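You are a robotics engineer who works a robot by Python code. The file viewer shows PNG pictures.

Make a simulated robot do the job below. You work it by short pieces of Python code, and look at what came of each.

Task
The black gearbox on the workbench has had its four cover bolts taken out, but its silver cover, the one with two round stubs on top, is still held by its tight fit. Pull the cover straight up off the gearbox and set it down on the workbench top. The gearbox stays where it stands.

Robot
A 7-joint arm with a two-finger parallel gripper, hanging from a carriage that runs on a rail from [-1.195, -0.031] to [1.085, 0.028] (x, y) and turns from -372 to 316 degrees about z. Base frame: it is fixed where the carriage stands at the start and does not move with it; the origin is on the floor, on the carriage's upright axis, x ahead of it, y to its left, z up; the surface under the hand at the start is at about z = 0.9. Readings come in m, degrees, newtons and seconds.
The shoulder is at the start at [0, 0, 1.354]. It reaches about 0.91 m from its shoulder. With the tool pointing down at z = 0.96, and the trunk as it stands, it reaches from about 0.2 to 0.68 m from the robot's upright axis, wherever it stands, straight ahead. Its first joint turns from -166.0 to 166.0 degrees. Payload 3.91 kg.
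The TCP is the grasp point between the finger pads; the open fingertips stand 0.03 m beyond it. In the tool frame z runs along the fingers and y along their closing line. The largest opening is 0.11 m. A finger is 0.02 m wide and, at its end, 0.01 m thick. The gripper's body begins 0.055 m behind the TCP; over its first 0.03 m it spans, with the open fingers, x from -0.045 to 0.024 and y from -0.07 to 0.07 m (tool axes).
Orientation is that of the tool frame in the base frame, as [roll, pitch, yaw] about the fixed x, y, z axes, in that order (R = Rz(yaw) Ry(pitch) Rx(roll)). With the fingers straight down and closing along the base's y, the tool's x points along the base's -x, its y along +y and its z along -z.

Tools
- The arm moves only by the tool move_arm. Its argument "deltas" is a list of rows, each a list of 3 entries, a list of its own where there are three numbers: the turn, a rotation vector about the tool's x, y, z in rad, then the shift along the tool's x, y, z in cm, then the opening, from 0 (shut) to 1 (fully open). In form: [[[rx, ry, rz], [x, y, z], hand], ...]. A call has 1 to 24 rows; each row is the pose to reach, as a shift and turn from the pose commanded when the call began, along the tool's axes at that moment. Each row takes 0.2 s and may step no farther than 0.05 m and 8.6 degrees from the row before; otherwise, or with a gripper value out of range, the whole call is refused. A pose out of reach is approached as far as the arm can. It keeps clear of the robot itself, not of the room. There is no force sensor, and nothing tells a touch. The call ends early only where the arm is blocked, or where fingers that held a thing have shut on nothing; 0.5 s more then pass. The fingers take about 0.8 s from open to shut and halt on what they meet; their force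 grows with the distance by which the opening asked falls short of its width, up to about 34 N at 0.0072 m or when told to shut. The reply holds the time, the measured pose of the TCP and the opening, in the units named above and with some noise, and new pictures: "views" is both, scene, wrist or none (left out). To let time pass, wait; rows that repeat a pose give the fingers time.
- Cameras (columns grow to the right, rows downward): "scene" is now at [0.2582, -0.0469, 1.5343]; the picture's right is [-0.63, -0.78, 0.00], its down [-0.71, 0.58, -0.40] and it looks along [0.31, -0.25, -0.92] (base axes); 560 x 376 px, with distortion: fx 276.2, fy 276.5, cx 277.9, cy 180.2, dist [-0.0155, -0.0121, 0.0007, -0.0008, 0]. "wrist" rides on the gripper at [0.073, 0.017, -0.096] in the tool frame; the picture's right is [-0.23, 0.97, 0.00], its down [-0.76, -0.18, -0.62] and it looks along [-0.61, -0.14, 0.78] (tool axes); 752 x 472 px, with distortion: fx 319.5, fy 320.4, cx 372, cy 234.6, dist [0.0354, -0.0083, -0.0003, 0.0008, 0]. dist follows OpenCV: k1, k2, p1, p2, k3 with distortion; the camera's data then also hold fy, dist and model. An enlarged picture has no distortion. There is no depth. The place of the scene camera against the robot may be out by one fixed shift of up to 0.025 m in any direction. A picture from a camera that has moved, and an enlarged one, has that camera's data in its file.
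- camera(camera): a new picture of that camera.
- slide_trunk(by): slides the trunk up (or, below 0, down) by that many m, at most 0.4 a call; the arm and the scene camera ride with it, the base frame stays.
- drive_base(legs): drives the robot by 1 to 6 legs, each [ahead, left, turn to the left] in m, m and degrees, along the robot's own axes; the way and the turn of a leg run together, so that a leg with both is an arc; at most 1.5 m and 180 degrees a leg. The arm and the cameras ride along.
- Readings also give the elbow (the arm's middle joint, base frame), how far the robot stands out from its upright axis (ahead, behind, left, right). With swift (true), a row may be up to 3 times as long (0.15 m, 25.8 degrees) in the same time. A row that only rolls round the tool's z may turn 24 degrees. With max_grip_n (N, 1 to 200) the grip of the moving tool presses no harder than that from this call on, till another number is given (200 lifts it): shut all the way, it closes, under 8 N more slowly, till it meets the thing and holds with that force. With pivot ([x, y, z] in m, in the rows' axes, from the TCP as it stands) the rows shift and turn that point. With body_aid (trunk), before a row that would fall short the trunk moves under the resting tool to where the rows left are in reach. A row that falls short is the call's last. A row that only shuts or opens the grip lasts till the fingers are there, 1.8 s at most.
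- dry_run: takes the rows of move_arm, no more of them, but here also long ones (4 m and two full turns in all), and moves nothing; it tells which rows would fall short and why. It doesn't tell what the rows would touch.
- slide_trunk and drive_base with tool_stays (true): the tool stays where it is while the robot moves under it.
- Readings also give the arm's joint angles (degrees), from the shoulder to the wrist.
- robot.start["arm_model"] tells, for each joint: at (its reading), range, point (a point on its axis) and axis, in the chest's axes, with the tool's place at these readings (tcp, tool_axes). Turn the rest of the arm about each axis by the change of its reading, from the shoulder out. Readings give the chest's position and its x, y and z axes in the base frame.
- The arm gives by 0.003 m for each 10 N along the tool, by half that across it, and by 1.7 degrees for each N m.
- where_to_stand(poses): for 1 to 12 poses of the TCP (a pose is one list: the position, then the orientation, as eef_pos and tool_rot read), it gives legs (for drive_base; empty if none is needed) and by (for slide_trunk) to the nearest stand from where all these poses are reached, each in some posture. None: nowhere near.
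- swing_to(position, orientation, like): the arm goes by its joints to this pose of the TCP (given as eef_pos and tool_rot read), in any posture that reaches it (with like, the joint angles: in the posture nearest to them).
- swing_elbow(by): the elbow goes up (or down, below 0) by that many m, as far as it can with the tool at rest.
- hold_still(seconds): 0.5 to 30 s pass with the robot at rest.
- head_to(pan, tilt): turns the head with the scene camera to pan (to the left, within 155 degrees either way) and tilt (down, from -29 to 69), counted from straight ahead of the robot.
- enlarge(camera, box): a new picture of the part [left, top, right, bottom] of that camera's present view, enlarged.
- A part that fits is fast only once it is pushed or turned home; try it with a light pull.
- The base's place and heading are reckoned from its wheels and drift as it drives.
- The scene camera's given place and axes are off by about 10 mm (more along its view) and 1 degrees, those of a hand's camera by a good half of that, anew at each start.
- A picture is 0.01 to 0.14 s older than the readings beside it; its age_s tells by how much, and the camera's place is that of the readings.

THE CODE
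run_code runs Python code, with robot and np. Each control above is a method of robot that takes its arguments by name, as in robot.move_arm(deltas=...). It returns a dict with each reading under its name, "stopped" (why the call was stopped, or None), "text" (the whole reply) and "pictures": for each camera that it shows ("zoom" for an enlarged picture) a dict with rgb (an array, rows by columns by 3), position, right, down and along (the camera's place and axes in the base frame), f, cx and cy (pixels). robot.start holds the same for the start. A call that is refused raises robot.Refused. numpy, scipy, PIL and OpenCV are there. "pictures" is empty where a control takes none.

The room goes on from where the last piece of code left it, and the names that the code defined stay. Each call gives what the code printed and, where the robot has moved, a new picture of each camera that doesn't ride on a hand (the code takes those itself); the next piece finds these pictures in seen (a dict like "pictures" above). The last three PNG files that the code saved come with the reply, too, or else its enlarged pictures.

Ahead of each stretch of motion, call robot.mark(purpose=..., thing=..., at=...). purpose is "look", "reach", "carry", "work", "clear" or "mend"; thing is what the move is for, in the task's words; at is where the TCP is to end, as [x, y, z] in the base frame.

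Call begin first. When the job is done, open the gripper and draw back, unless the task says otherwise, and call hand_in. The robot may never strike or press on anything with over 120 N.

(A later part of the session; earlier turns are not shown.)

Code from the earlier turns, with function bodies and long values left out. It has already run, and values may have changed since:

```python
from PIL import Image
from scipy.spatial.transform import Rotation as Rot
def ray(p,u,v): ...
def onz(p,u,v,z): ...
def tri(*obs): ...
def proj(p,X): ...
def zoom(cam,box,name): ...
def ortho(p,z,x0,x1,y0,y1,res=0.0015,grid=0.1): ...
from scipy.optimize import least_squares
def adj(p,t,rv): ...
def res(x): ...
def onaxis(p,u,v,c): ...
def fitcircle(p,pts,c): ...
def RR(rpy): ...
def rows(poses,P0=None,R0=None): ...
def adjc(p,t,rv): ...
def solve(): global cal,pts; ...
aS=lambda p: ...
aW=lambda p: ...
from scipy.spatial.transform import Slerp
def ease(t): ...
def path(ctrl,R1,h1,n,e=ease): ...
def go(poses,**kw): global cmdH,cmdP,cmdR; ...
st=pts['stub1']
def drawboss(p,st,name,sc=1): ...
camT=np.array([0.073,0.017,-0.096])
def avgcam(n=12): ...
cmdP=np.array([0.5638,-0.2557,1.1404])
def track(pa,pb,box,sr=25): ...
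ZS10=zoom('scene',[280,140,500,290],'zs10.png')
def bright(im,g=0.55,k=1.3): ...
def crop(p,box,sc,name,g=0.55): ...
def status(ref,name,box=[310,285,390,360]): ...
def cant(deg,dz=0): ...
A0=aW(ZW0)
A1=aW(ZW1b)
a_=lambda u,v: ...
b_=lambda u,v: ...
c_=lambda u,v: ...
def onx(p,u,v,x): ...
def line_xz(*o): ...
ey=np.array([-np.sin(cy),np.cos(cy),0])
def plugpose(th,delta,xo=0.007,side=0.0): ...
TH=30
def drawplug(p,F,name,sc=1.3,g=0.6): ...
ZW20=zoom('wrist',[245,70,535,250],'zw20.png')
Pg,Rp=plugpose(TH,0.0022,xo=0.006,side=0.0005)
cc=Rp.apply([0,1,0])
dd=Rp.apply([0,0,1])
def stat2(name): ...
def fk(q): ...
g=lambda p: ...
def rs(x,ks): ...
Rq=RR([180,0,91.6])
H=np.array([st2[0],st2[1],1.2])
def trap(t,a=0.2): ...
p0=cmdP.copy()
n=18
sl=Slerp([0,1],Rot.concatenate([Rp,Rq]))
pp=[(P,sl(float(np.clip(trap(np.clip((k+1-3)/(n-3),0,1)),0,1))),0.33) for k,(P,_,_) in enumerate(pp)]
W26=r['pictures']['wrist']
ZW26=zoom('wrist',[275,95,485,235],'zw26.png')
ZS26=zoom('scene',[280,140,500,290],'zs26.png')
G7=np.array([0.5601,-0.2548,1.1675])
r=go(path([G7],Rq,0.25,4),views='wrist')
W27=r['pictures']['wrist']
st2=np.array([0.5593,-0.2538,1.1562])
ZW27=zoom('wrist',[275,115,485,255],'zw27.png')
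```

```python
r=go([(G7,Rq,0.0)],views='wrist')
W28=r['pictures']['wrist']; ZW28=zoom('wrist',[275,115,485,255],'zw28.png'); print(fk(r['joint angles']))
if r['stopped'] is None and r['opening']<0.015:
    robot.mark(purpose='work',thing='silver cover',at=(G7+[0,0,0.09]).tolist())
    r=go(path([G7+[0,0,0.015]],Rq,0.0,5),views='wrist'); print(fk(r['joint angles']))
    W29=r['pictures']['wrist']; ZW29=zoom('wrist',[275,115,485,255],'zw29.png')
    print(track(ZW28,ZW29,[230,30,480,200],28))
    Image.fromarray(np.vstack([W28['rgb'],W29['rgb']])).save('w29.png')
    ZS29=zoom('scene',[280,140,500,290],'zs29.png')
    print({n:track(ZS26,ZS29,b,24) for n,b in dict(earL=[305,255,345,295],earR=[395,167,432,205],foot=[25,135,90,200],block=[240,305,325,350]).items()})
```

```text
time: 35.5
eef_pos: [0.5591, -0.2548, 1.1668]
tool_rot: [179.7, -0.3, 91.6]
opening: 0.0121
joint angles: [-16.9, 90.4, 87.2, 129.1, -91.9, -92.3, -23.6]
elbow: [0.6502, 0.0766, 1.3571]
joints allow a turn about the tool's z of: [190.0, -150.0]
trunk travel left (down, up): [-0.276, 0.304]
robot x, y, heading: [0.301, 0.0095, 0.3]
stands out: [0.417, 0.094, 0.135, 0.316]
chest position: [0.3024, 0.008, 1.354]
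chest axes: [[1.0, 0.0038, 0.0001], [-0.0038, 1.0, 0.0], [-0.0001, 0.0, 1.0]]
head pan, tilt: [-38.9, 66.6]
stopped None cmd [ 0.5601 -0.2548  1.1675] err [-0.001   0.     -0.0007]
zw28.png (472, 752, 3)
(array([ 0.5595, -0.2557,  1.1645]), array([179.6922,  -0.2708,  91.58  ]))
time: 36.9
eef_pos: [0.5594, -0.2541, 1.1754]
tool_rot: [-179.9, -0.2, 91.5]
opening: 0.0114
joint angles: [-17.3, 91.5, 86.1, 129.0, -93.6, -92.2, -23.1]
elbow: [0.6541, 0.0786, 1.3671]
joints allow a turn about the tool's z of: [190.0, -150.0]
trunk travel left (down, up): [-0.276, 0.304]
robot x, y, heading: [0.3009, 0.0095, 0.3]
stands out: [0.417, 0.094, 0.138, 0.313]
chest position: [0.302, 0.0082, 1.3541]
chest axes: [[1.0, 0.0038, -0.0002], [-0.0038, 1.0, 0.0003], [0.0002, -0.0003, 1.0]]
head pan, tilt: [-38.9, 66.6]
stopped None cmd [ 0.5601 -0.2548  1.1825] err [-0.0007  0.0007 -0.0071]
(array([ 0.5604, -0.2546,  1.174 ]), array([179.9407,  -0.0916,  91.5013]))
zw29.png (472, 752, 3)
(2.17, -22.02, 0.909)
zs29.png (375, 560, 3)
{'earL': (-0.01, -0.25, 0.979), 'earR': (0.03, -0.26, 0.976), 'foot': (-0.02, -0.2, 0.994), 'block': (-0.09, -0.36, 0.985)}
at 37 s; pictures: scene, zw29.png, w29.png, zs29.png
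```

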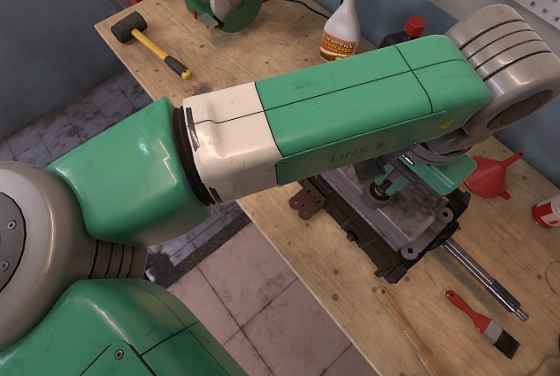

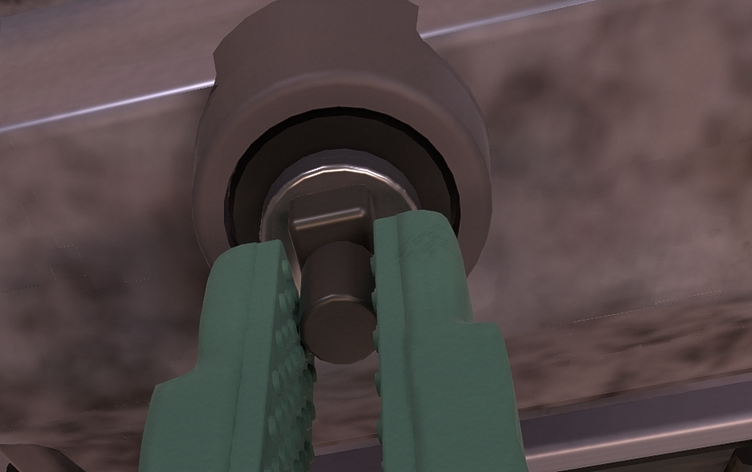

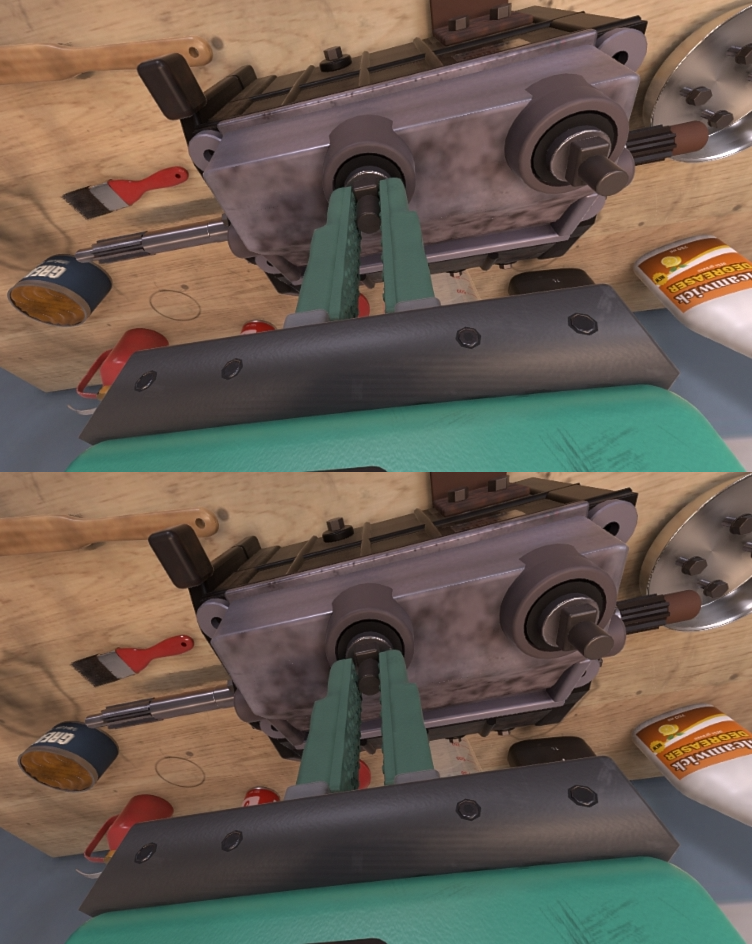

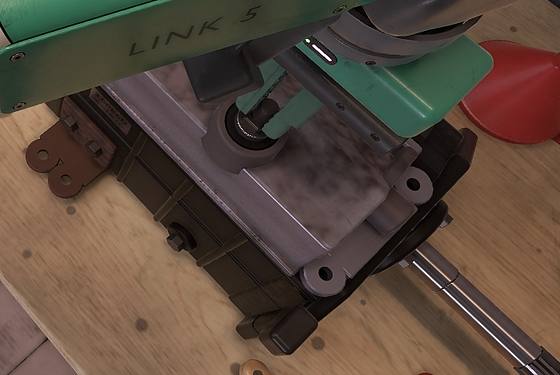

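```python
plugF=np.array([0.4536,-0.3062,1.0823])+[-0.0042,0.0015,0]
for n in('earL','earR'): pts[n]=pts[n]+[-0.0042,0.0015,0]
Pa,Rp=plugpose(TH,-0.02,xo=0.006,side=0.001)
robot.mark(purpose='mend',thing='silver cover',at=plugpose(TH,0.0035,xo=0.006)[0].tolist())
p0=cmdP.copy(); n=17
pp=path([p0+[0,0,0.04],[0.49,-0.30,1.235],Pa-0.05*dd,Pa],Rp,0.33,n,e=trap)
sl=Slerp([0,1],Rot.concatenate([Rq,Rp]))
pp=[(P,sl(float(np.clip(trap(np.clip((k+1-1)/(n-2),0,1)),0,1))),0.33) for k,(P,_,_) in enumerate(pp)]
for P,R,h in pp: print(P,min((P+R.apply([a,b,0.03]))[2] for a in(-.01,.01) for b in(-.028,.028)).round(4),max((P+R.apply([a,b,0.03]))[0] for a in(-.01,.01) for b in(-.028,.028)).round(4))
d=robot.dry_run(deltas=rows(pp))['text']; print(d)
if d.startswith('every'):
    r=go([(p0-[0,0,0.003],Rq,0.33),(p0,Rq,0.33)]+pp,views='wrist')
    W30=r['pictures']['wrist']; print(fk(r['joint angles'])[0]-cmdP)
    ZW30=zoom('wrist',[245,70,535,250],'zw30.png'); drawplug(aW(ZW30),plugF,'zw30.png',1.5)
```

```text
[ 0.56   -0.2548  1.1846] 1.1546 0.5883
[ 0.5589 -0.2556  1.1908] 1.1606 0.5875
[ 0.5543 -0.2588  1.1997] 1.1688 0.5838
[ 0.5449 -0.2656  1.2075] 1.1755 0.5757
[ 0.5339 -0.274   1.2112] 1.178 0.5656
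[ 0.5227 -0.283   1.2117] 1.1773 0.5546
[ 0.5118 -0.2922  1.2096] 1.1741 0.5432
[ 0.5014 -0.3011  1.2054] 1.1687 0.5317
[ 0.4917 -0.3097  1.1991] 1.1616 0.5201
[ 0.4828 -0.3176  1.1911] 1.1528 0.5088
[ 0.4747 -0.3246  1.1814] 1.1424 0.4977
[ 0.4678 -0.3302  1.1702] 1.1307 0.4873
[ 0.4621 -0.3337  1.1574] 1.1176 0.4777
[ 0.4582 -0.3342  1.144 ] 1.104 0.4702
[ 0.4566 -0.3321  1.1338] 1.0938 0.4664
[ 0.4561 -0.3297  1.128 ] 1.088 0.4664
[ 0.4561 -0.3287  1.1261] 1.0861 0.4663
every row is in reach
time: 41.1
eef_pos: [0.4546, -0.3286, 1.1255]
tool_rot: [149.6, -0.1, -178.4]
opening: 0.0363
joint angles: [19.6, 99.2, 105.0, 108.5, -112.4, -97.4, -125.9]
elbow: [0.6228, -0.144, 1.4007]
joints allow a turn about the tool's z of: [300.0, -50.0]
trunk travel left (down, up): [-0.276, 0.304]
robot x, y, heading: [0.3009, 0.0095, 0.3]
stands out: [0.399, 0.094, 0.094, 0.506]
chest position: [0.3023, 0.008, 1.3535]
chest axes: [[1.0, 0.0038, 0.0], [-0.0038, 1.0, 0.0], [0.0, 0.0, 1.0]]
head pan, tilt: [-38.9, 66.6]
stopped None cmd [ 0.4561 -0.3287  1.1261] err [-0.0015  0.0001 -0.0006]
[-0.0007 -0.0006 -0.0018]
zw30.png (472, 752, 3)
at 41 s; pictures: scene, zw30.png
```

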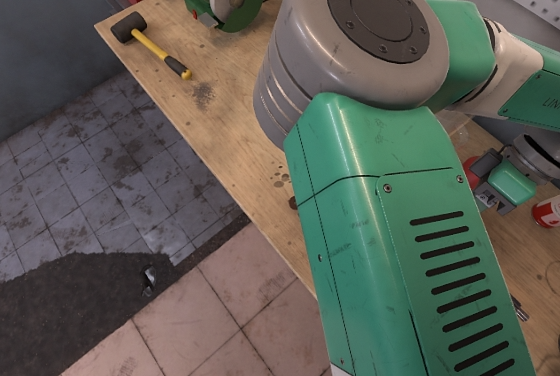

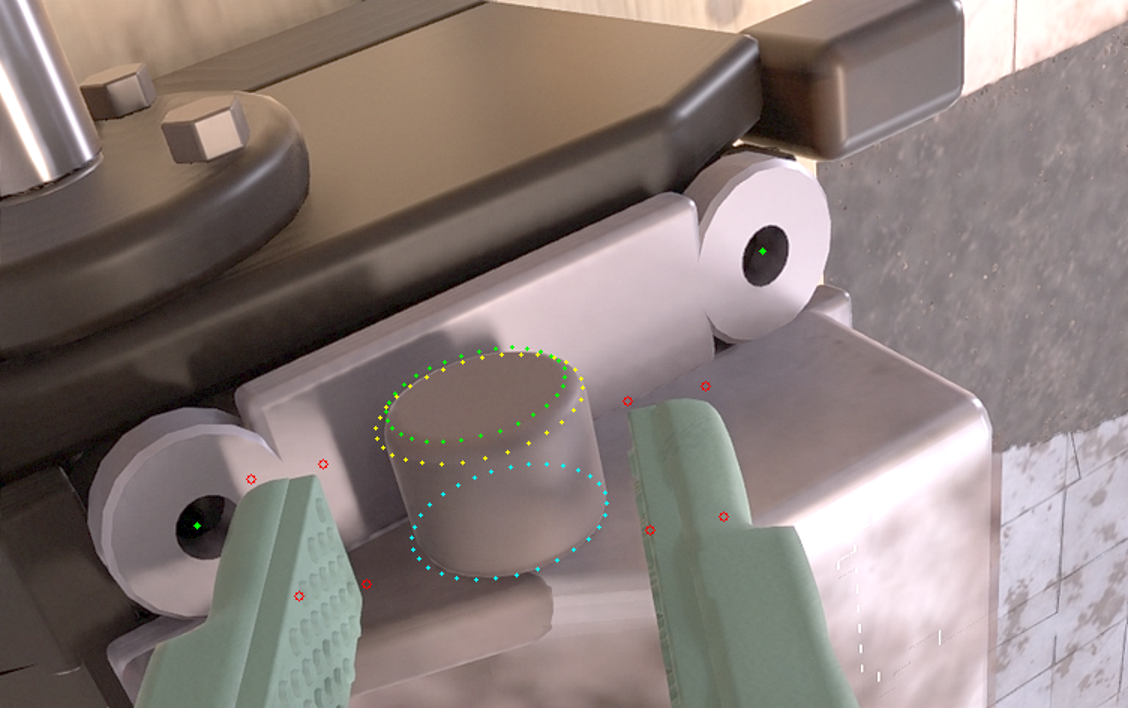

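```python
Pg2,Rp=plugpose(TH,0.0028,xo=0.0075,side=0.0016)
r=go(path([Pg2],Rp,0.32,4)+[(Pg2,Rp,0.32),(Pg2,Rp,0.0)],views='wrist'); print(fk(r['joint angles'])[0]-cmdP)
W31=r['pictures']['wrist']; ZW31,t=stat2('zw31.png')
```

```text
time: 42.7
eef_pos: [0.4556, -0.3175, 1.1069]
tool_rot: [150.0, -0.3, -178.5]
opening: 0.0271
joint angles: [18.4, 98.2, 107.2, 110.4, -110.3, -95.1, -126.2]
elbow: [0.625, -0.1363, 1.3948]
joints allow a turn about the tool's z of: [300.0, -50.0]
trunk travel left (down, up): [-0.276, 0.304]
robot x, y, heading: [0.301, 0.0095, 0.3]
stands out: [0.403, 0.094, 0.094, 0.494]
chest position: [0.3015, 0.0064, 1.3551]
chest axes: [[1.0, 0.0037, 0.0001], [-0.0037, 1.0, -0.0007], [-0.0001, 0.0007, 1.0]]
head pan, tilt: [-38.9, 66.6]
stopped None cmd [ 0.4572 -0.3167  1.1067] err [-0.0016 -0.0008  0.0002]
[-0.0003 -0.0006 -0.0025]
zw31.png (472, 752, 3)
{'plug': (-0.73, -3.76, 0.985), 'earL': (-0.86, -4.78, 0.997), 'bolt': (-11.06, 18.08, 0.997), 'block': (-9.72, 3.39, 0.698)}
at 43 s; pictures: scene, zw31.png
```

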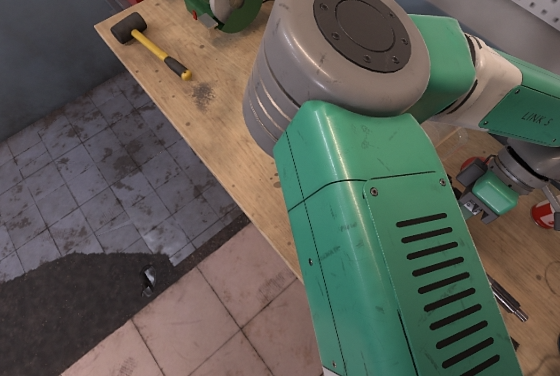

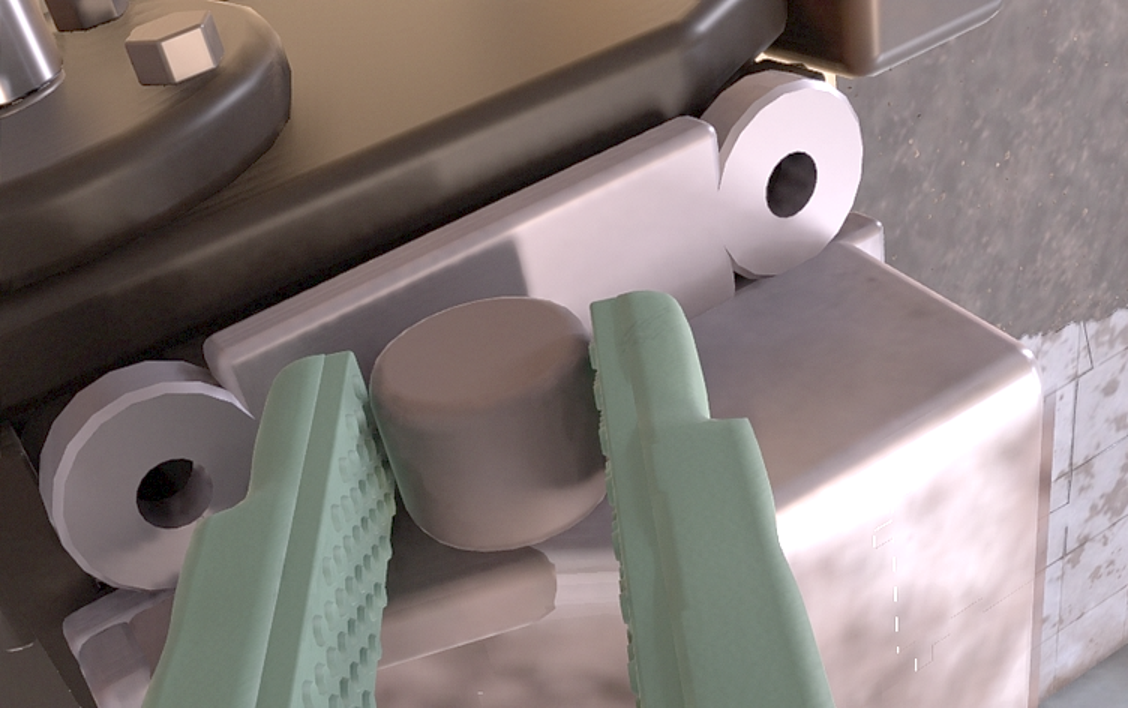

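```python
ZW22=ZW31
robot.mark(purpose='work',thing='silver cover',at=(Pg2+[0,0,0.03]).tolist())
first=True
for a,b in ((0.0052,0.0058),(0.007,0.0064),(0.0088,0.0068)):
    tgt=Pg2+a*cc-b*dd
    r=go(([(Pg2+0.6*a*cc-0.4*b*dd,Rp,0.0)] if first else [])+[(tgt,Rp,0.0)],views='wrist'); first=False
    ZW32,t=stat2('zw32.png'); print(fk(r['joint angles'])[0]-cmdP)
    if r['stopped'] or np.hypot(*t['plug'][:2])>4 or np.hypot(*t['bolt'][:2])>8 or r['eef_pos'][2]>1.1105: break
```

```text
time: 43.4
eef_pos: [0.4555, -0.3173, 1.1072]
tool_rot: [150.7, 0.0, -178.5]
opening: 0.0272
joint angles: [18.0, 98.3, 106.9, 111.0, -110.0, -94.8, -126.4]
elbow: [0.6278, -0.1352, 1.3962]
joints allow a turn about the tool's z of: [300.0, -50.0]
trunk travel left (down, up): [-0.276, 0.304]
robot x, y, heading: [0.3009, 0.0095, 0.3]
stands out: [0.403, 0.094, 0.094, 0.492]
chest position: [0.3012, 0.0061, 1.3547]
chest axes: [[1.0, 0.0037, -0.0002], [-0.0037, 1.0, -0.0009], [0.0002, 0.0009, 1.0]]
head pan, tilt: [-38.9, 66.6]
stopped None cmd [ 0.4572 -0.3151  1.1143] err [-0.0017 -0.0022 -0.0071]
zw32.png (472, 752, 3)
{'plug': (-0.06, -0.3, 0.985), 'earL': (2.21, 0.31, 0.995), 'bolt': (1.82, -1.47, 0.991), 'block': (3.44, 0.06, 0.987)}
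[-0.0005 -0.0015 -0.0091]
time: 43.8
eef_pos: [0.4569, -0.3132, 1.1131]
tool_rot: [150.2, -0.3, -179.1]
opening: 0.0272
joint angles: [17.7, 98.7, 106.5, 111.4, -110.5, -95.4, -125.9]
elbow: [0.6267, -0.1319, 1.3999]
joints allow a turn about the tool's z of: [300.0, -50.0]
trunk travel left (down, up): [-0.276, 0.304]
robot x, y, heading: [0.301, 0.0095, 0.3]
stands out: [0.404, 0.094, 0.094, 0.49]
chest position: [0.3019, 0.0076, 1.3552]
chest axes: [[1.0, 0.0039, 0.0], [-0.0039, 1.0, 0.0], [0.0, 0.0, 1.0]]
head pan, tilt: [-38.9, 66.5]
stopped None cmd [ 0.4572 -0.3138  1.1157] err [-0.0003  0.0006 -0.0026]
zw32.png (472, 752, 3)
{'plug': (-0.36, -4.47, 0.965), 'earL': (-2.3, -2.44, 0.986), 'bolt': (-31.12, 0.99, 0.991), 'block': (-30.98, -3.43, 0.96)}
[ 0.0001 -0.0003 -0.0056]
at 44 s; pictures: scene, zw32.png
```

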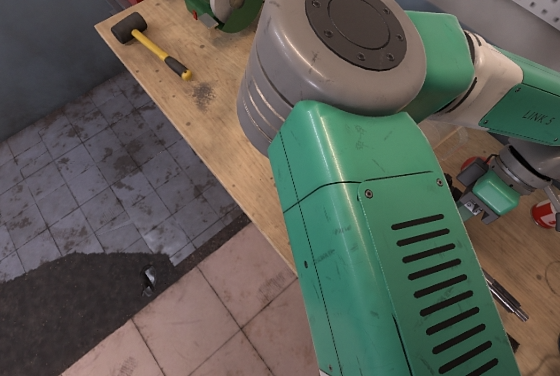

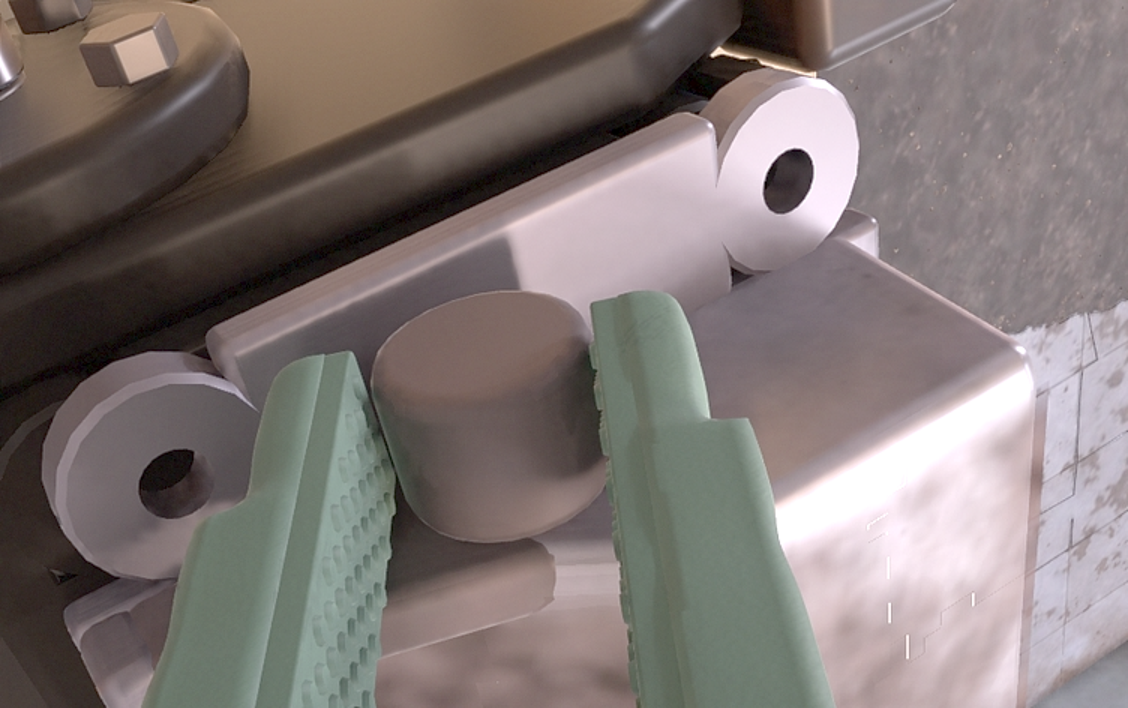

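```python
Pv=np.array([0.712,-0.29,1.060]); Pb=cmdP.copy()
def tilt(deg,sh):
    Q=Rot.from_rotvec(ey*np.radians(deg)); return (Pv+Q.apply(Pb-Pv)+sh,Q*Rp,0.0)
n=6
pp=[tilt(5.5*ease(k/n),-0.004*ey*ease(k/n)) for k in range(1,n+1)]
print(pp[-1][0]-Pb)
r=go(pp,views='wrist'); print(fk(r['joint angles'])[0]-cmdP)
ZW33,t=stat2('zw33.png'); W33=r['pictures']['wrist']; Image.fromarray(bright(W33['rgb'],0.6)).resize((1128,708),Image.BICUBIC).save('w33.png')
```

```text
[ 0.0066 -0.0038  0.0242]
time: 45.3
eef_pos: [0.4626, -0.3181, 1.14]
tool_rot: [149.5, -5.2, -178.4]
opening: 0.0
joint angles: [15.6, 98.9, 102.9, 109.1, -115.2, -97.9, -121.8]
elbow: [0.633, -0.1226, 1.4017]
joints allow a turn about the tool's z of: [300.0, -60.0]
trunk travel left (down, up): [-0.277, 0.303]
robot x, y, heading: [0.3009, 0.0095, 0.3]
stands out: [0.407, 0.094, 0.094, 0.495]
chest position: [0.3018, 0.0075, 1.3551]
chest axes: [[1.0, 0.0037, 0.0], [-0.0037, 1.0, -0.0001], [0.0, 0.0001, 1.0]]
head pan, tilt: [-38.9, 66.5]
stopped in row 6: the held thing left the tool; the commanded pose is now the measured one
stopped stopped in row 6: the held thing left the tool; the commanded pose is now the measured one cmd [ 0.4638 -0.3177  1.1399] err [-0.0012 -0.0004  0.0001]
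[-0.0003 -0.0006 -0.0034]
zw33.png (472, 752, 3)
{'plug': (49.95, -60.0, 0.466), 'earL': (-51.09, -24.88, 0.869), 'bolt': (-44.83, -10.0, 0.777), 'block': (-49.84, -5.0, 0.696)}
at 45 s; pictures: scene, zw33.png, w33.png
```

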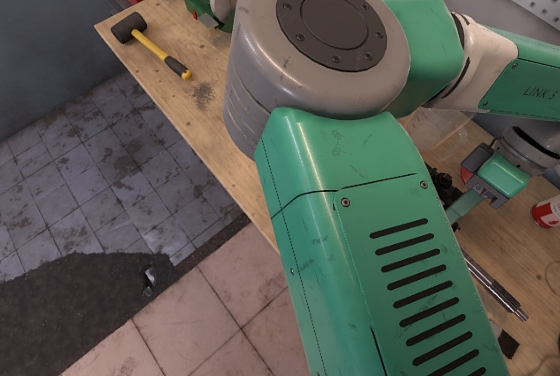

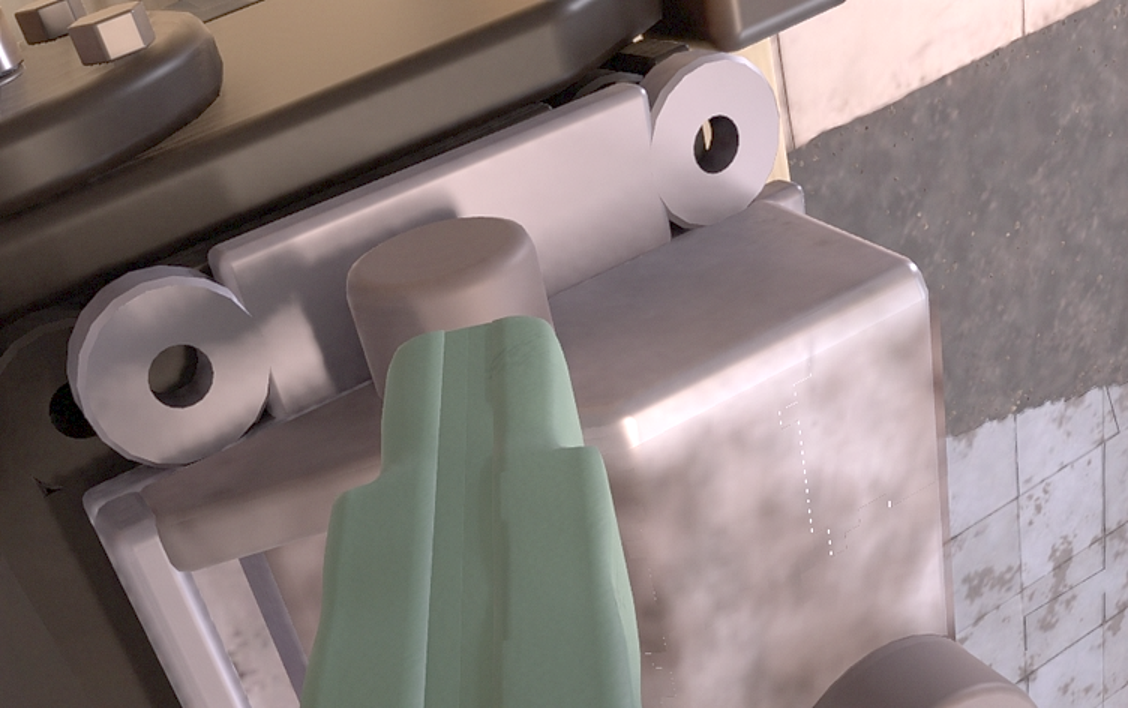

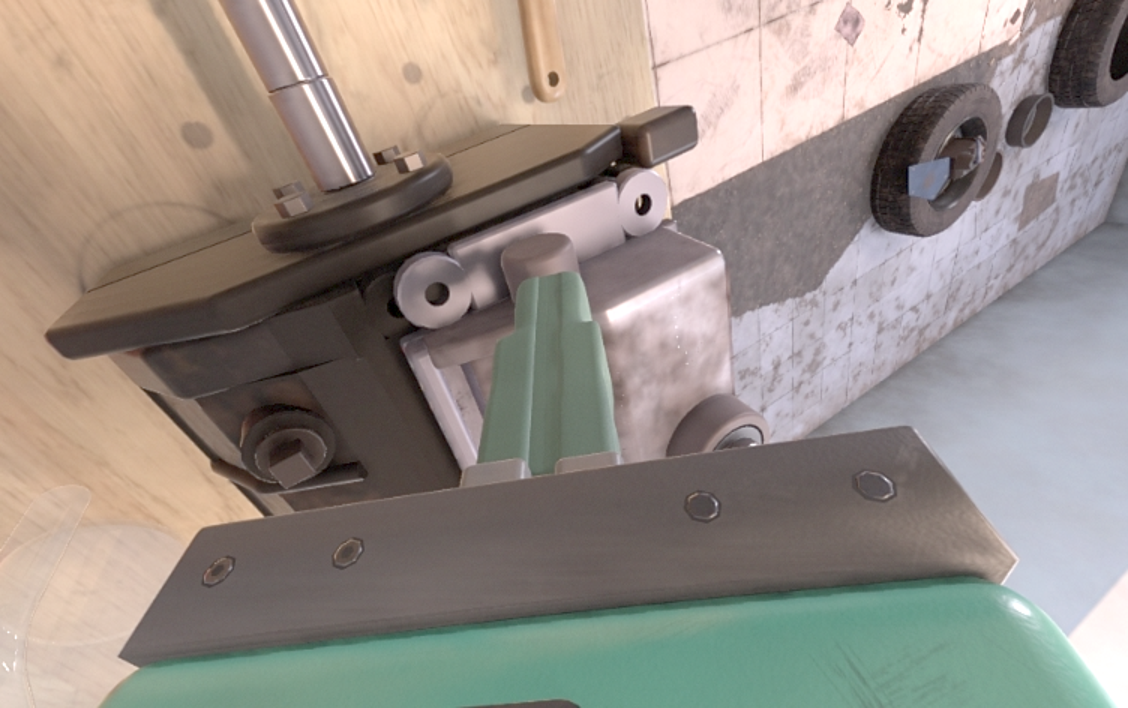

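```python
MOD={'earR':np.array([0.462,-0.3441,1.0678]),'earL':np.array([0.4597,-0.2466,1.0678]),'plug':np.array([0.4536,-0.3062,1.0823]),
     'tabFL':np.array([0.4472,-0.2589,1.067]),'tabFR':np.array([0.4494,-0.3324,1.067]),'topL':np.array([0.4765,-0.2419,1.1085]),
     'stub1':np.array([0.5636,-0.2563,1.1562]),'stub2':np.array([0.660,-0.2537,1.1562])}
Cc=np.array([0.583,-0.292,1.060])
def coverpose(ob):
    def f(x):
        Q=Rot.from_rotvec(x[3:]); return np.concatenate([(proj(p,Cc+x[:3]+Q.apply(MOD[n]-Cc))-uv)/p['f']/0.002 for p,n,uv in ob]+[x[3:]/0.3])
    so=least_squares(f,np.zeros(6),x_scale=1e-3); x=so.x; Q=Rot.from_rotvec(x[3:])
    print('centre shift',x[:3],'rot',np.degrees(x[3:]),'cost',round(so.cost,2),'plug shift',Cc+x[:3]+Q.apply(MOD['plug']-Cc)-MOD['plug'])
    return lambda X:Cc+x[:3]+Q.apply(np.array(X)-Cc)
A20=aW(ZW20)
MOD['ribR']=tri((A20,75/1.5,640/1.5),(A1,65,291),(A0,*a_(50,412)))[0]; print(MOD['ribR'])
def ob(p,d,s=1.5): return [(p,n,np.array(uv)/s) for n,uv in d.items()]
coverpose(ob(A20,dict(earR=(165,513),earL=(732,246),plug=(445,386),tabFL=(657,191),tabFR=(204,386),topL=(938,397),ribR=(75,640))))
coverpose(ob(aW(ZW30),dict(earR=(210,527),earL=(766,255),plug=(482,397),tabFL=(692,203),tabFR=(249,399),topL=(975,404))))
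Fc=coverpose(ob(aW(ZW33),dict(earR=(181,375),earL=(717,144),plug=(440,254),tabFL=(641,89),tabFR=(219,256),topL=(912,274),ribR=(95,505))))
Z=zoom('wrist',[225,150,345,250],'a.png'); crop(Z,[0,0,752,472],1.4,'a.png',0.4)
Z=zoom('wrist',[380,95,500,185],'b.png'); crop(Z,[0,0,752,472],1.4,'b.png',0.5)
```

```text
[ 0.4765 -0.3627  1.0662]
centre shift [-0.0004  0.0001 -0.0036] rot [-0.2716  0.4197 -0.1255] cost 28.33 plug shift [-0.0002  0.0005 -0.0026]
centre shift [-0.0019  0.0048 -0.0013] rot [ 0.2774 -1.0074  0.3967] cost 21.94 plug shift [-0.0021  0.0038 -0.0037]
centre shift [ 0.0012  0.0099 -0.0041] rot [-0.2006  0.3004 -1.7872] cost 14.58 plug shift [ 0.001   0.0141 -0.0033]
a.png (472, 752, 3)
b.png (472, 752, 3)
at 45 s; pictures: a.png, b.png
```

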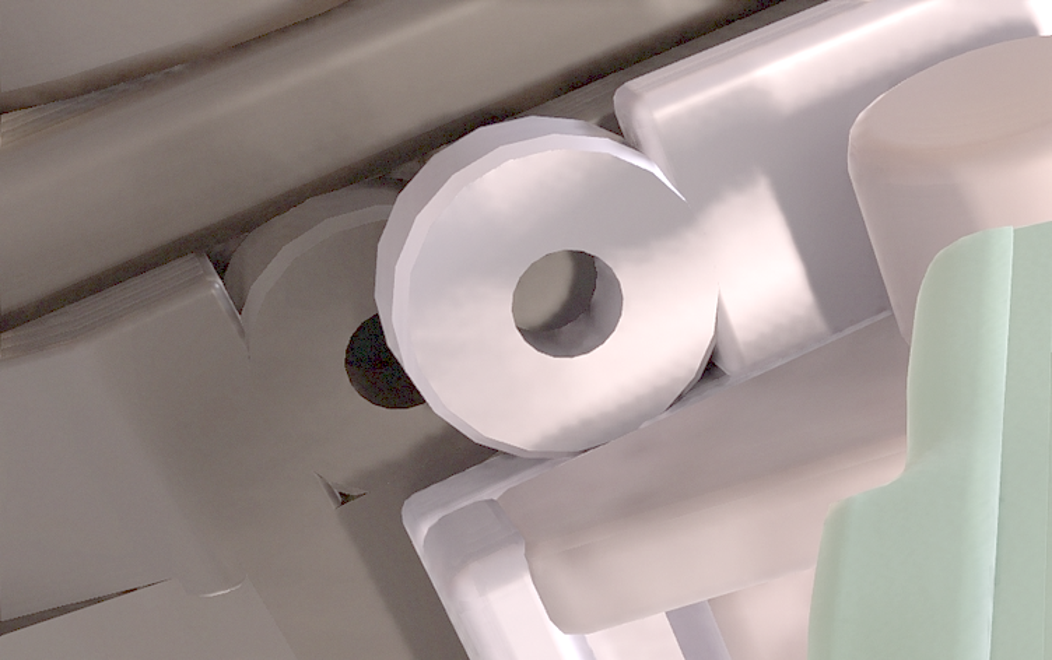

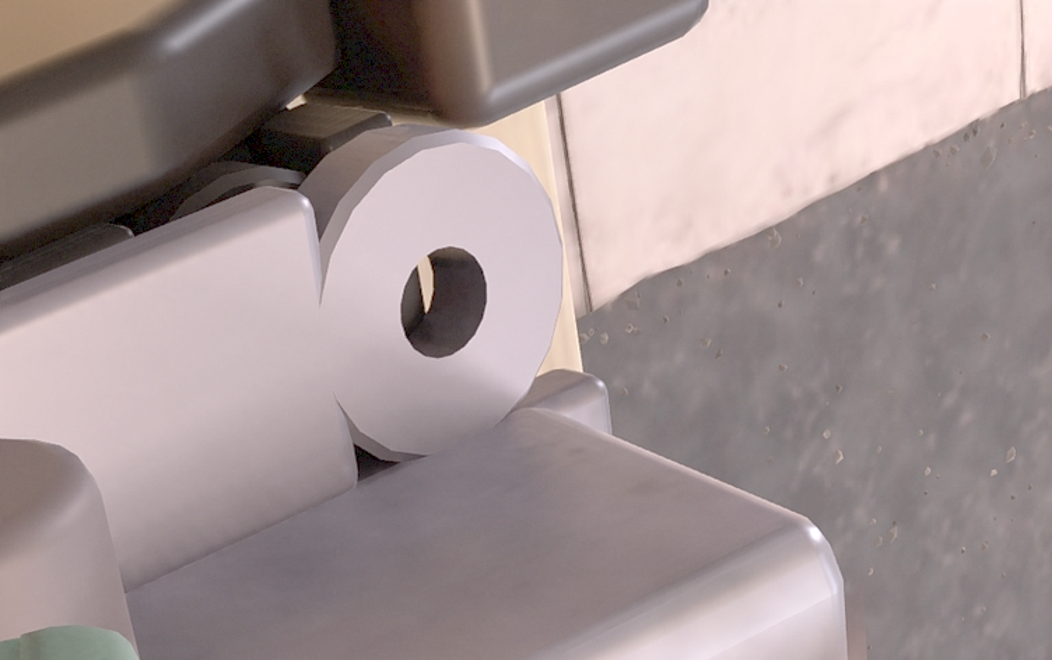

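```python
Za=aW(robot.enlarge(camera='wrist',box=[225,150,345,250])['pictures']['zoom']); Zb=aW(Z)
gh=onz(Za,398/1.4,361/1.4,1.0595); eR=onz(Za,567.5/1.4,303/1.4,1.0678); eL=onz(Zb,444/1.4,302/1.4,1.0678)
print('gb hole',gh,'earR',eR,'earL',eL,'shift',eR-gh,'yaw',np.degrees(np.arctan2(-(eL-eR)[0],(eL-eR)[1])),np.linalg.norm(eL-eR))
for nm,p,a,b in(('seated',A20,(165,513),(732,246)),('second',aW(ZW30),(210,527),(766,255))):
    a=onz(p,a[0]/1.5,a[1]/1.5,1.0678);b=onz(p,b[0]/1.5,b[1]/1.5,1.0678); print(nm,a,b,np.degrees(np.arctan2(-(b-a)[0],(b-a)[1])),np.linalg.norm(b-a))
print(r['eef_pos'],r['tool_rot'],W33['position']-RR(r['tool_rot']).apply(camT))
```

```text
gb hole [ 0.4626 -0.3451  1.0595] earR [ 0.4608 -0.3309  1.0678] earL [ 0.4617 -0.2347  1.0678] shift [-0.0018  0.0141  0.0083] yaw -0.5026096090637637 0.09622615624347428
seated [ 0.461  -0.3443  1.0678] [ 0.4588 -0.2477  1.0678] 1.3129181328294421 0.09665665566974434
second [ 0.459  -0.341   1.0678] [ 0.4563 -0.2445  1.0678] 1.6058338442804991 0.09648780455846989
[0.4626, -0.3181, 1.14] [149.5, -5.2, -178.4] [ 0.4643 -0.3182  1.138 ]
at 45 s; pictures: 165_zoom.png
```

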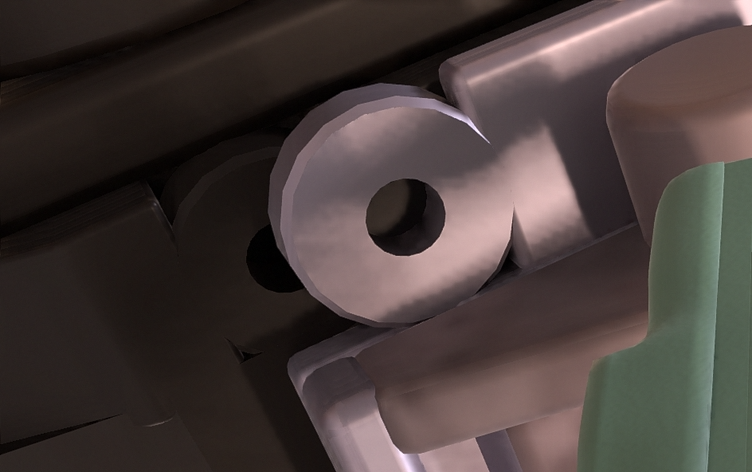

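```python
cmdP=np.array([0.463,-0.3182,1.1394]); cmdR=RR([149.55,-5.1,-178.4]); cmdH=0.0
print(fk(r['joint angles']))
st2=np.array([0.566,-0.2462,1.1562]); Rq=RR([180,0,89.7])
H=np.array([st2[0],st2[1],1.2])
robot.mark(purpose='reach',thing='silver cover',at=[st2[0],st2[1],1.165])
p0=cmdP.copy()
pp=path([p0+[0.005,0,0.06],H+[-0.02,-0.015,0.02],H],Rq,0.3,15,e=trap)
for P,R,h in pp: print(P,min((P+R.apply([a,b,0.03]))[2] for a in(-.01,.01) for b in(-.028,.028)).round(4),max((P+R.apply([a,b,0.03]))[0] for a in(-.01,.01) for b in(-.028,.028)).round(4))
d=robot.dry_run(deltas=rows(pp))['text']; print(d)
if d.startswith('every'):
    r=go(pp,views='wrist')
    W34=r['pictures']['wrist']; Image.fromarray(W34['rgb']).save('w34.png')
    ZW34=zoom('wrist',[275,95,485,235],'zw34.png'); drawboss(aW(ZW34),st2,'zw34.png')
    ZS34=zoom('scene',[280,140,500,290],'zs34.png')
    print({n:track(ZS10,ZS34,b,24) for n,b in dict(earL=[305,248,345,288],earR=[395,160,432,198],foot=[25,135,90,200],block=[240,305,325,350],bench=[60,260,180,350]).items()})
    print(fk(r['joint angles']))
```

```text
(array([ 0.4634, -0.3183,  1.1365]), array([ 149.5761,   -5.2208, -178.3413]))
[ 0.4632 -0.3182  1.1416] 1.1009 0.4718
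[ 0.4643 -0.3178  1.1481] 1.1075 0.4752
[ 0.4674 -0.3161  1.1586] 1.1183 0.482
[ 0.4733 -0.3124  1.17  ] 1.1301 0.4919
[ 0.4808 -0.3075  1.1797] 1.1405 0.503
[ 0.4894 -0.3015  1.1878] 1.1494 0.5147
[ 0.4989 -0.2949  1.1945] 1.1569 0.5267
[ 0.5088 -0.2879  1.1997] 1.1632 0.5385
[ 0.5192 -0.2805  1.2036] 1.1682 0.5501
[ 0.5297 -0.2728  1.2062] 1.1719 0.5612
[ 0.5404 -0.2651  1.2074] 1.1743 0.5717
[ 0.5511 -0.2572  1.2067] 1.1749 0.5816
[ 0.5598 -0.2508  1.2042] 1.1734 0.589
[ 0.5646 -0.2473  1.2013] 1.1711 0.5929
[ 0.566  -0.2462  1.2   ] 1.17 0.5941
every row is in reach
time: 48.8
eef_pos: [0.5642, -0.2462, 1.1997]
tool_rot: [-179.8, -0.2, 89.5]
opening: 0.0329
joint angles: [-18.9, 93.0, 82.8, 128.9, -97.0, -93.8, -19.7]
elbow: [0.6495, 0.0902, 1.3757]
joints allow a turn about the tool's z of: [190.0, -150.0]
trunk travel left (down, up): [-0.277, 0.303]
robot x, y, heading: [0.3009, 0.0095, 0.3]
stands out: [0.416, 0.094, 0.149, 0.305]
chest position: [0.3018, 0.0076, 1.3548]
chest axes: [[1.0, 0.0038, 0.0], [-0.0038, 1.0, 0.0], [0.0, 0.0, 1.0]]
head pan, tilt: [-38.9, 66.5]
stopped None cmd [ 0.566  -0.2462  1.2   ] err [-0.0018  0.     -0.0003]
zw34.png (472, 752, 3)
zs34.png (375, 560, 3)
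{'earL': (-17.09, 11.98, 0.96), 'earR': (-12.05, 14.7, 0.952), 'foot': (-0.1, 0.91, 0.995), 'block': (-0.84, 0.73, 0.984), 'bench': (-0.02, 0.94, 0.981)}
(array([ 0.5654, -0.2461,  1.1973]), array([-179.9037,   -0.1314,   89.4978]))
at 49 s; pictures: scene, w34.png, zw34.png, zs34.png
```

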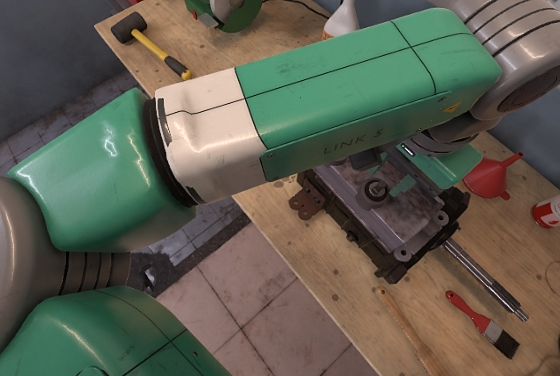

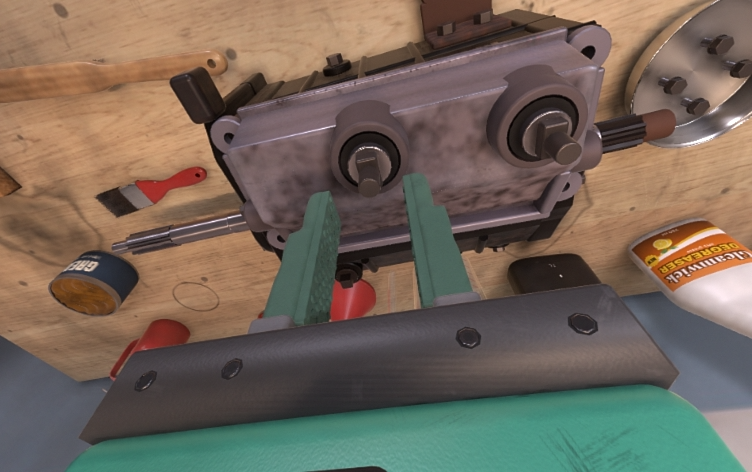

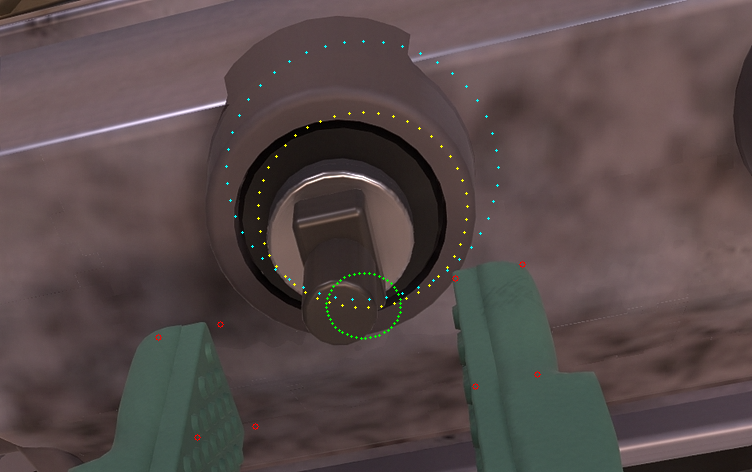

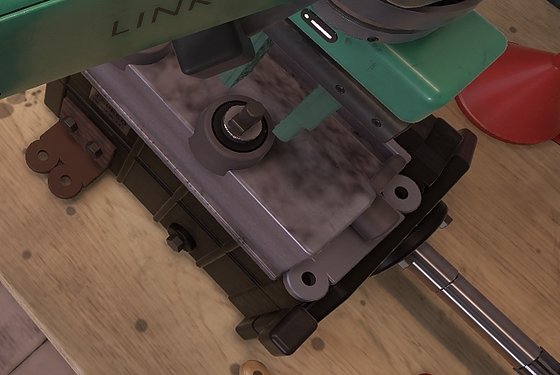

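```python
G8=np.array([0.5648,-0.2469,1.1662])
r=go(path([G8],Rq,0.25,4)+[(G8,Rq,0.25),(G8,Rq,0.0)],views='wrist'); print(fk(r['joint angles']))
W35=r['pictures']['wrist']; ZW35=zoom('wrist',[275,115,485,255],'zw35.png'); ZS35=zoom('scene',[280,140,500,290],'zs35.png')
if r['stopped'] is None and r['opening']<0.015:
    robot.mark(purpose='work',thing='silver cover',at=(G8+[0,0,0.09]).tolist())
    r=go(path([G8+[0,0,0.009]],Rq,0.0,3),views='wrist'); print(fk(r['joint angles']))
    W36=r['pictures']['wrist']; ZW36=zoom('wrist',[275,115,485,255],'zw36.png')
    print(track(ZW35,ZW36,[230,30,480,200],28))
    Image.fromarray(np.vstack([W35['rgb'],W36['rgb']])).save('w36.png')
    ZS36=zoom('scene',[280,140,500,290],'zs36.png')
    print({n:track(ZS35,ZS36,b,24) for n,b in dict(earL=[288,260,330,300],earR=[383,175,420,212],foot=[25,135,90,200],block=[240,305,325,350]).items()})
```

```text
time: 50.3
eef_pos: [0.5644, -0.2461, 1.1648]
tool_rot: [-179.8, -0.2, 89.5]
opening: 0.0119
joint angles: [-18.9, 90.2, 87.5, 129.5, -92.0, -92.0, -20.0]
elbow: [0.6491, 0.0868, 1.3578]
joints allow a turn about the tool's z of: [190.0, -150.0]
trunk travel left (down, up): [-0.277, 0.303]
robot x, y, heading: [0.3009, 0.0095, 0.3]
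stands out: [0.414, 0.094, 0.146, 0.306]
chest position: [0.3018, 0.0076, 1.3548]
chest axes: [[1.0, 0.0038, 0.0], [-0.0038, 1.0, 0.0], [0.0, 0.0, 1.0]]
head pan, tilt: [-38.9, 66.6]
stopped None cmd [ 0.5648 -0.2469  1.1662] err [-0.0004  0.0008 -0.0014]
(array([ 0.5646, -0.2461,  1.1621]), array([-179.8223,   -0.2668,   89.5767]))
zw35.png (472, 752, 3)
zs35.png (375, 560, 3)
time: 51.4
eef_pos: [0.5649, -0.2466, 1.1708]
tool_rot: [-179.3, -0.8, 89.6]
opening: 0.0119
joint angles: [-18.7, 90.9, 87.0, 128.8, -93.5, -92.1, -19.7]
elbow: [0.6498, 0.0878, 1.3636]
joints allow a turn about the tool's z of: [190.0, -150.0]
trunk travel left (down, up): [-0.277, 0.303]
robot x, y, heading: [0.3009, 0.0095, 0.3]
stands out: [0.414, 0.094, 0.145, 0.307]
chest position: [0.3014, 0.008, 1.3554]
chest axes: [[1.0, 0.0038, -0.0005], [-0.0038, 1.0, 0.0004], [0.0005, -0.0004, 1.0]]
head pan, tilt: [-38.9, 66.6]
stopped None cmd [ 0.5648 -0.2469  1.1752] err [ 0.0001  0.0003 -0.0044]
(array([ 0.5654, -0.2468,  1.1672]), array([-179.2405,   -0.6101,   89.7188]))
zw36.png (472, 752, 3)
(-1.15, -0.57, 0.99)
zs36.png (375, 560, 3)
{'earL': (4.88, 1.17, 0.961), 'earR': (4.76, 0.26, 0.963), 'foot': (0.08, -0.75, 0.992), 'block': (-0.12, -1.01, 0.995)}
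at 51 s; pictures: scene, zw36.png, w36.png, zs36.png
```

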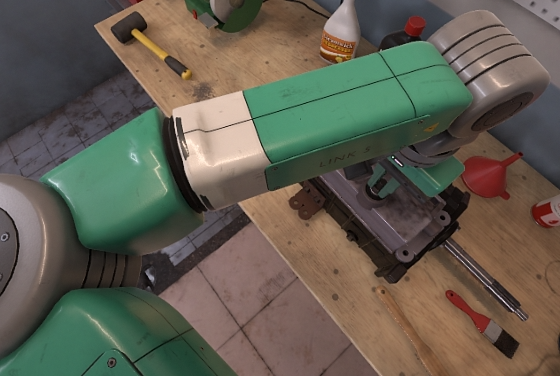

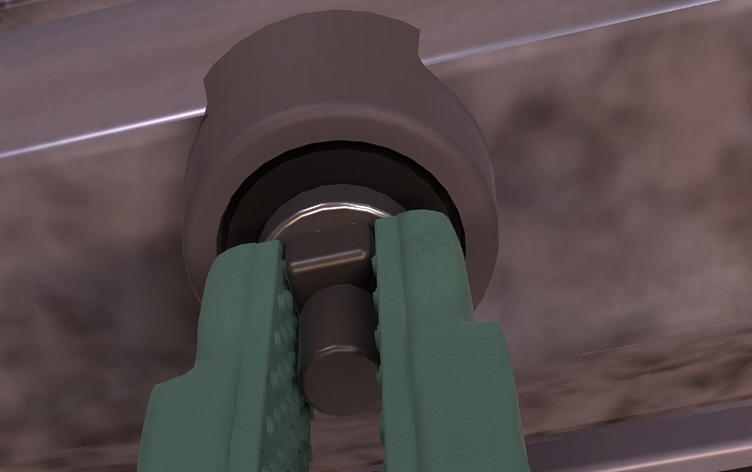

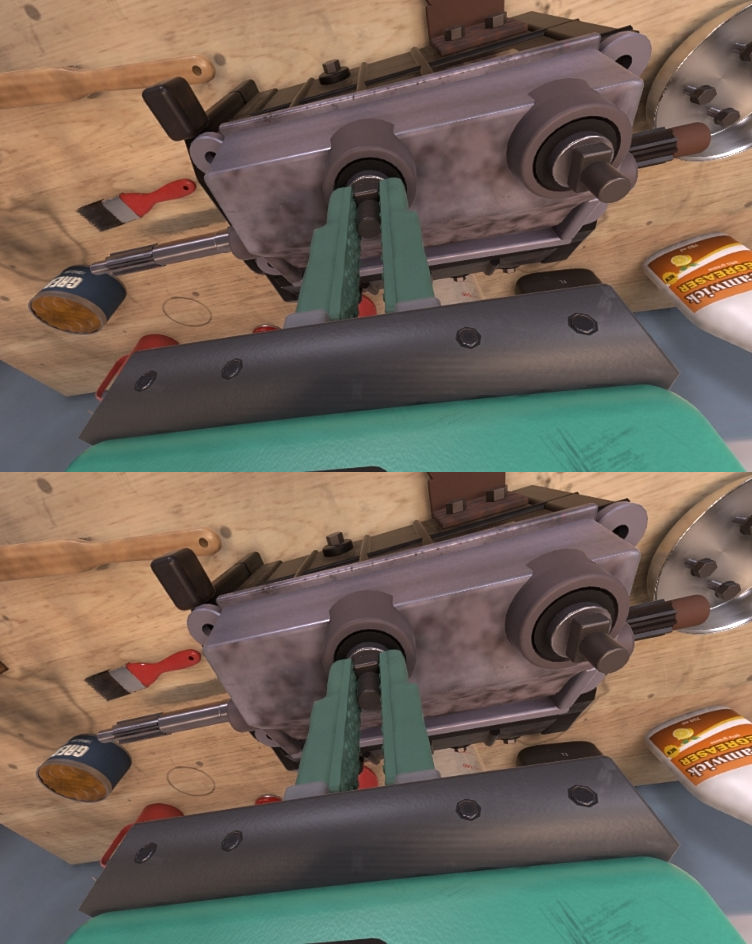

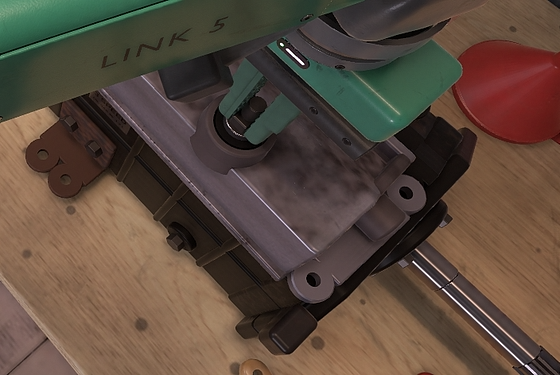

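```python
r=go(path([G8+[0,0,0.035]],Rq,0.0,6),views='wrist'); print(fk(r['joint angles']))
W37=r['pictures']['wrist']; ZW37=zoom('wrist',[275,115,485,255],'zw37.png')
print(track(ZW35,ZW37,[230,60,480,200],50))
Image.fromarray(bright(W37['rgb'],0.75,1.1)).resize((1128,708),Image.BICUBIC).save('w37.png')
ZS37=zoom('scene',[280,140,500,290],'zs37.png')
```

```text
time: 53.6
eef_pos: [0.5649, -0.2454, 1.2006]
tool_rot: [-179.8, -0.2, 89.7]
opening: 0.0119
joint angles: [-18.8, 92.7, 82.7, 128.7, -97.0, -94.1, -19.8]
elbow: [0.65, 0.0891, 1.3761]
joints allow a turn about the tool's z of: [190.0, -150.0]
trunk travel left (down, up): [-0.277, 0.303]
robot x, y, heading: [0.3009, 0.0095, 0.3]
stands out: [0.416, 0.094, 0.148, 0.305]
chest position: [0.3015, 0.008, 1.3556]
chest axes: [[1.0, 0.0038, -0.0004], [-0.0038, 1.0, 0.0004], [0.0004, -0.0004, 1.0]]
head pan, tilt: [-38.9, 66.6]
stopped None cmd [ 0.5648 -0.2469  1.2012] err [ 0.0001  0.0015 -0.0006]
(array([ 0.5657, -0.2464,  1.1971]), array([-179.7353,   -0.2023,   89.6893]))
zw37.png (472, 752, 3)
(-1.62, -5.27, 0.979)
zs37.png (375, 560, 3)
at 54 s; pictures: scene, zw37.png, w37.png, zs37.png
```

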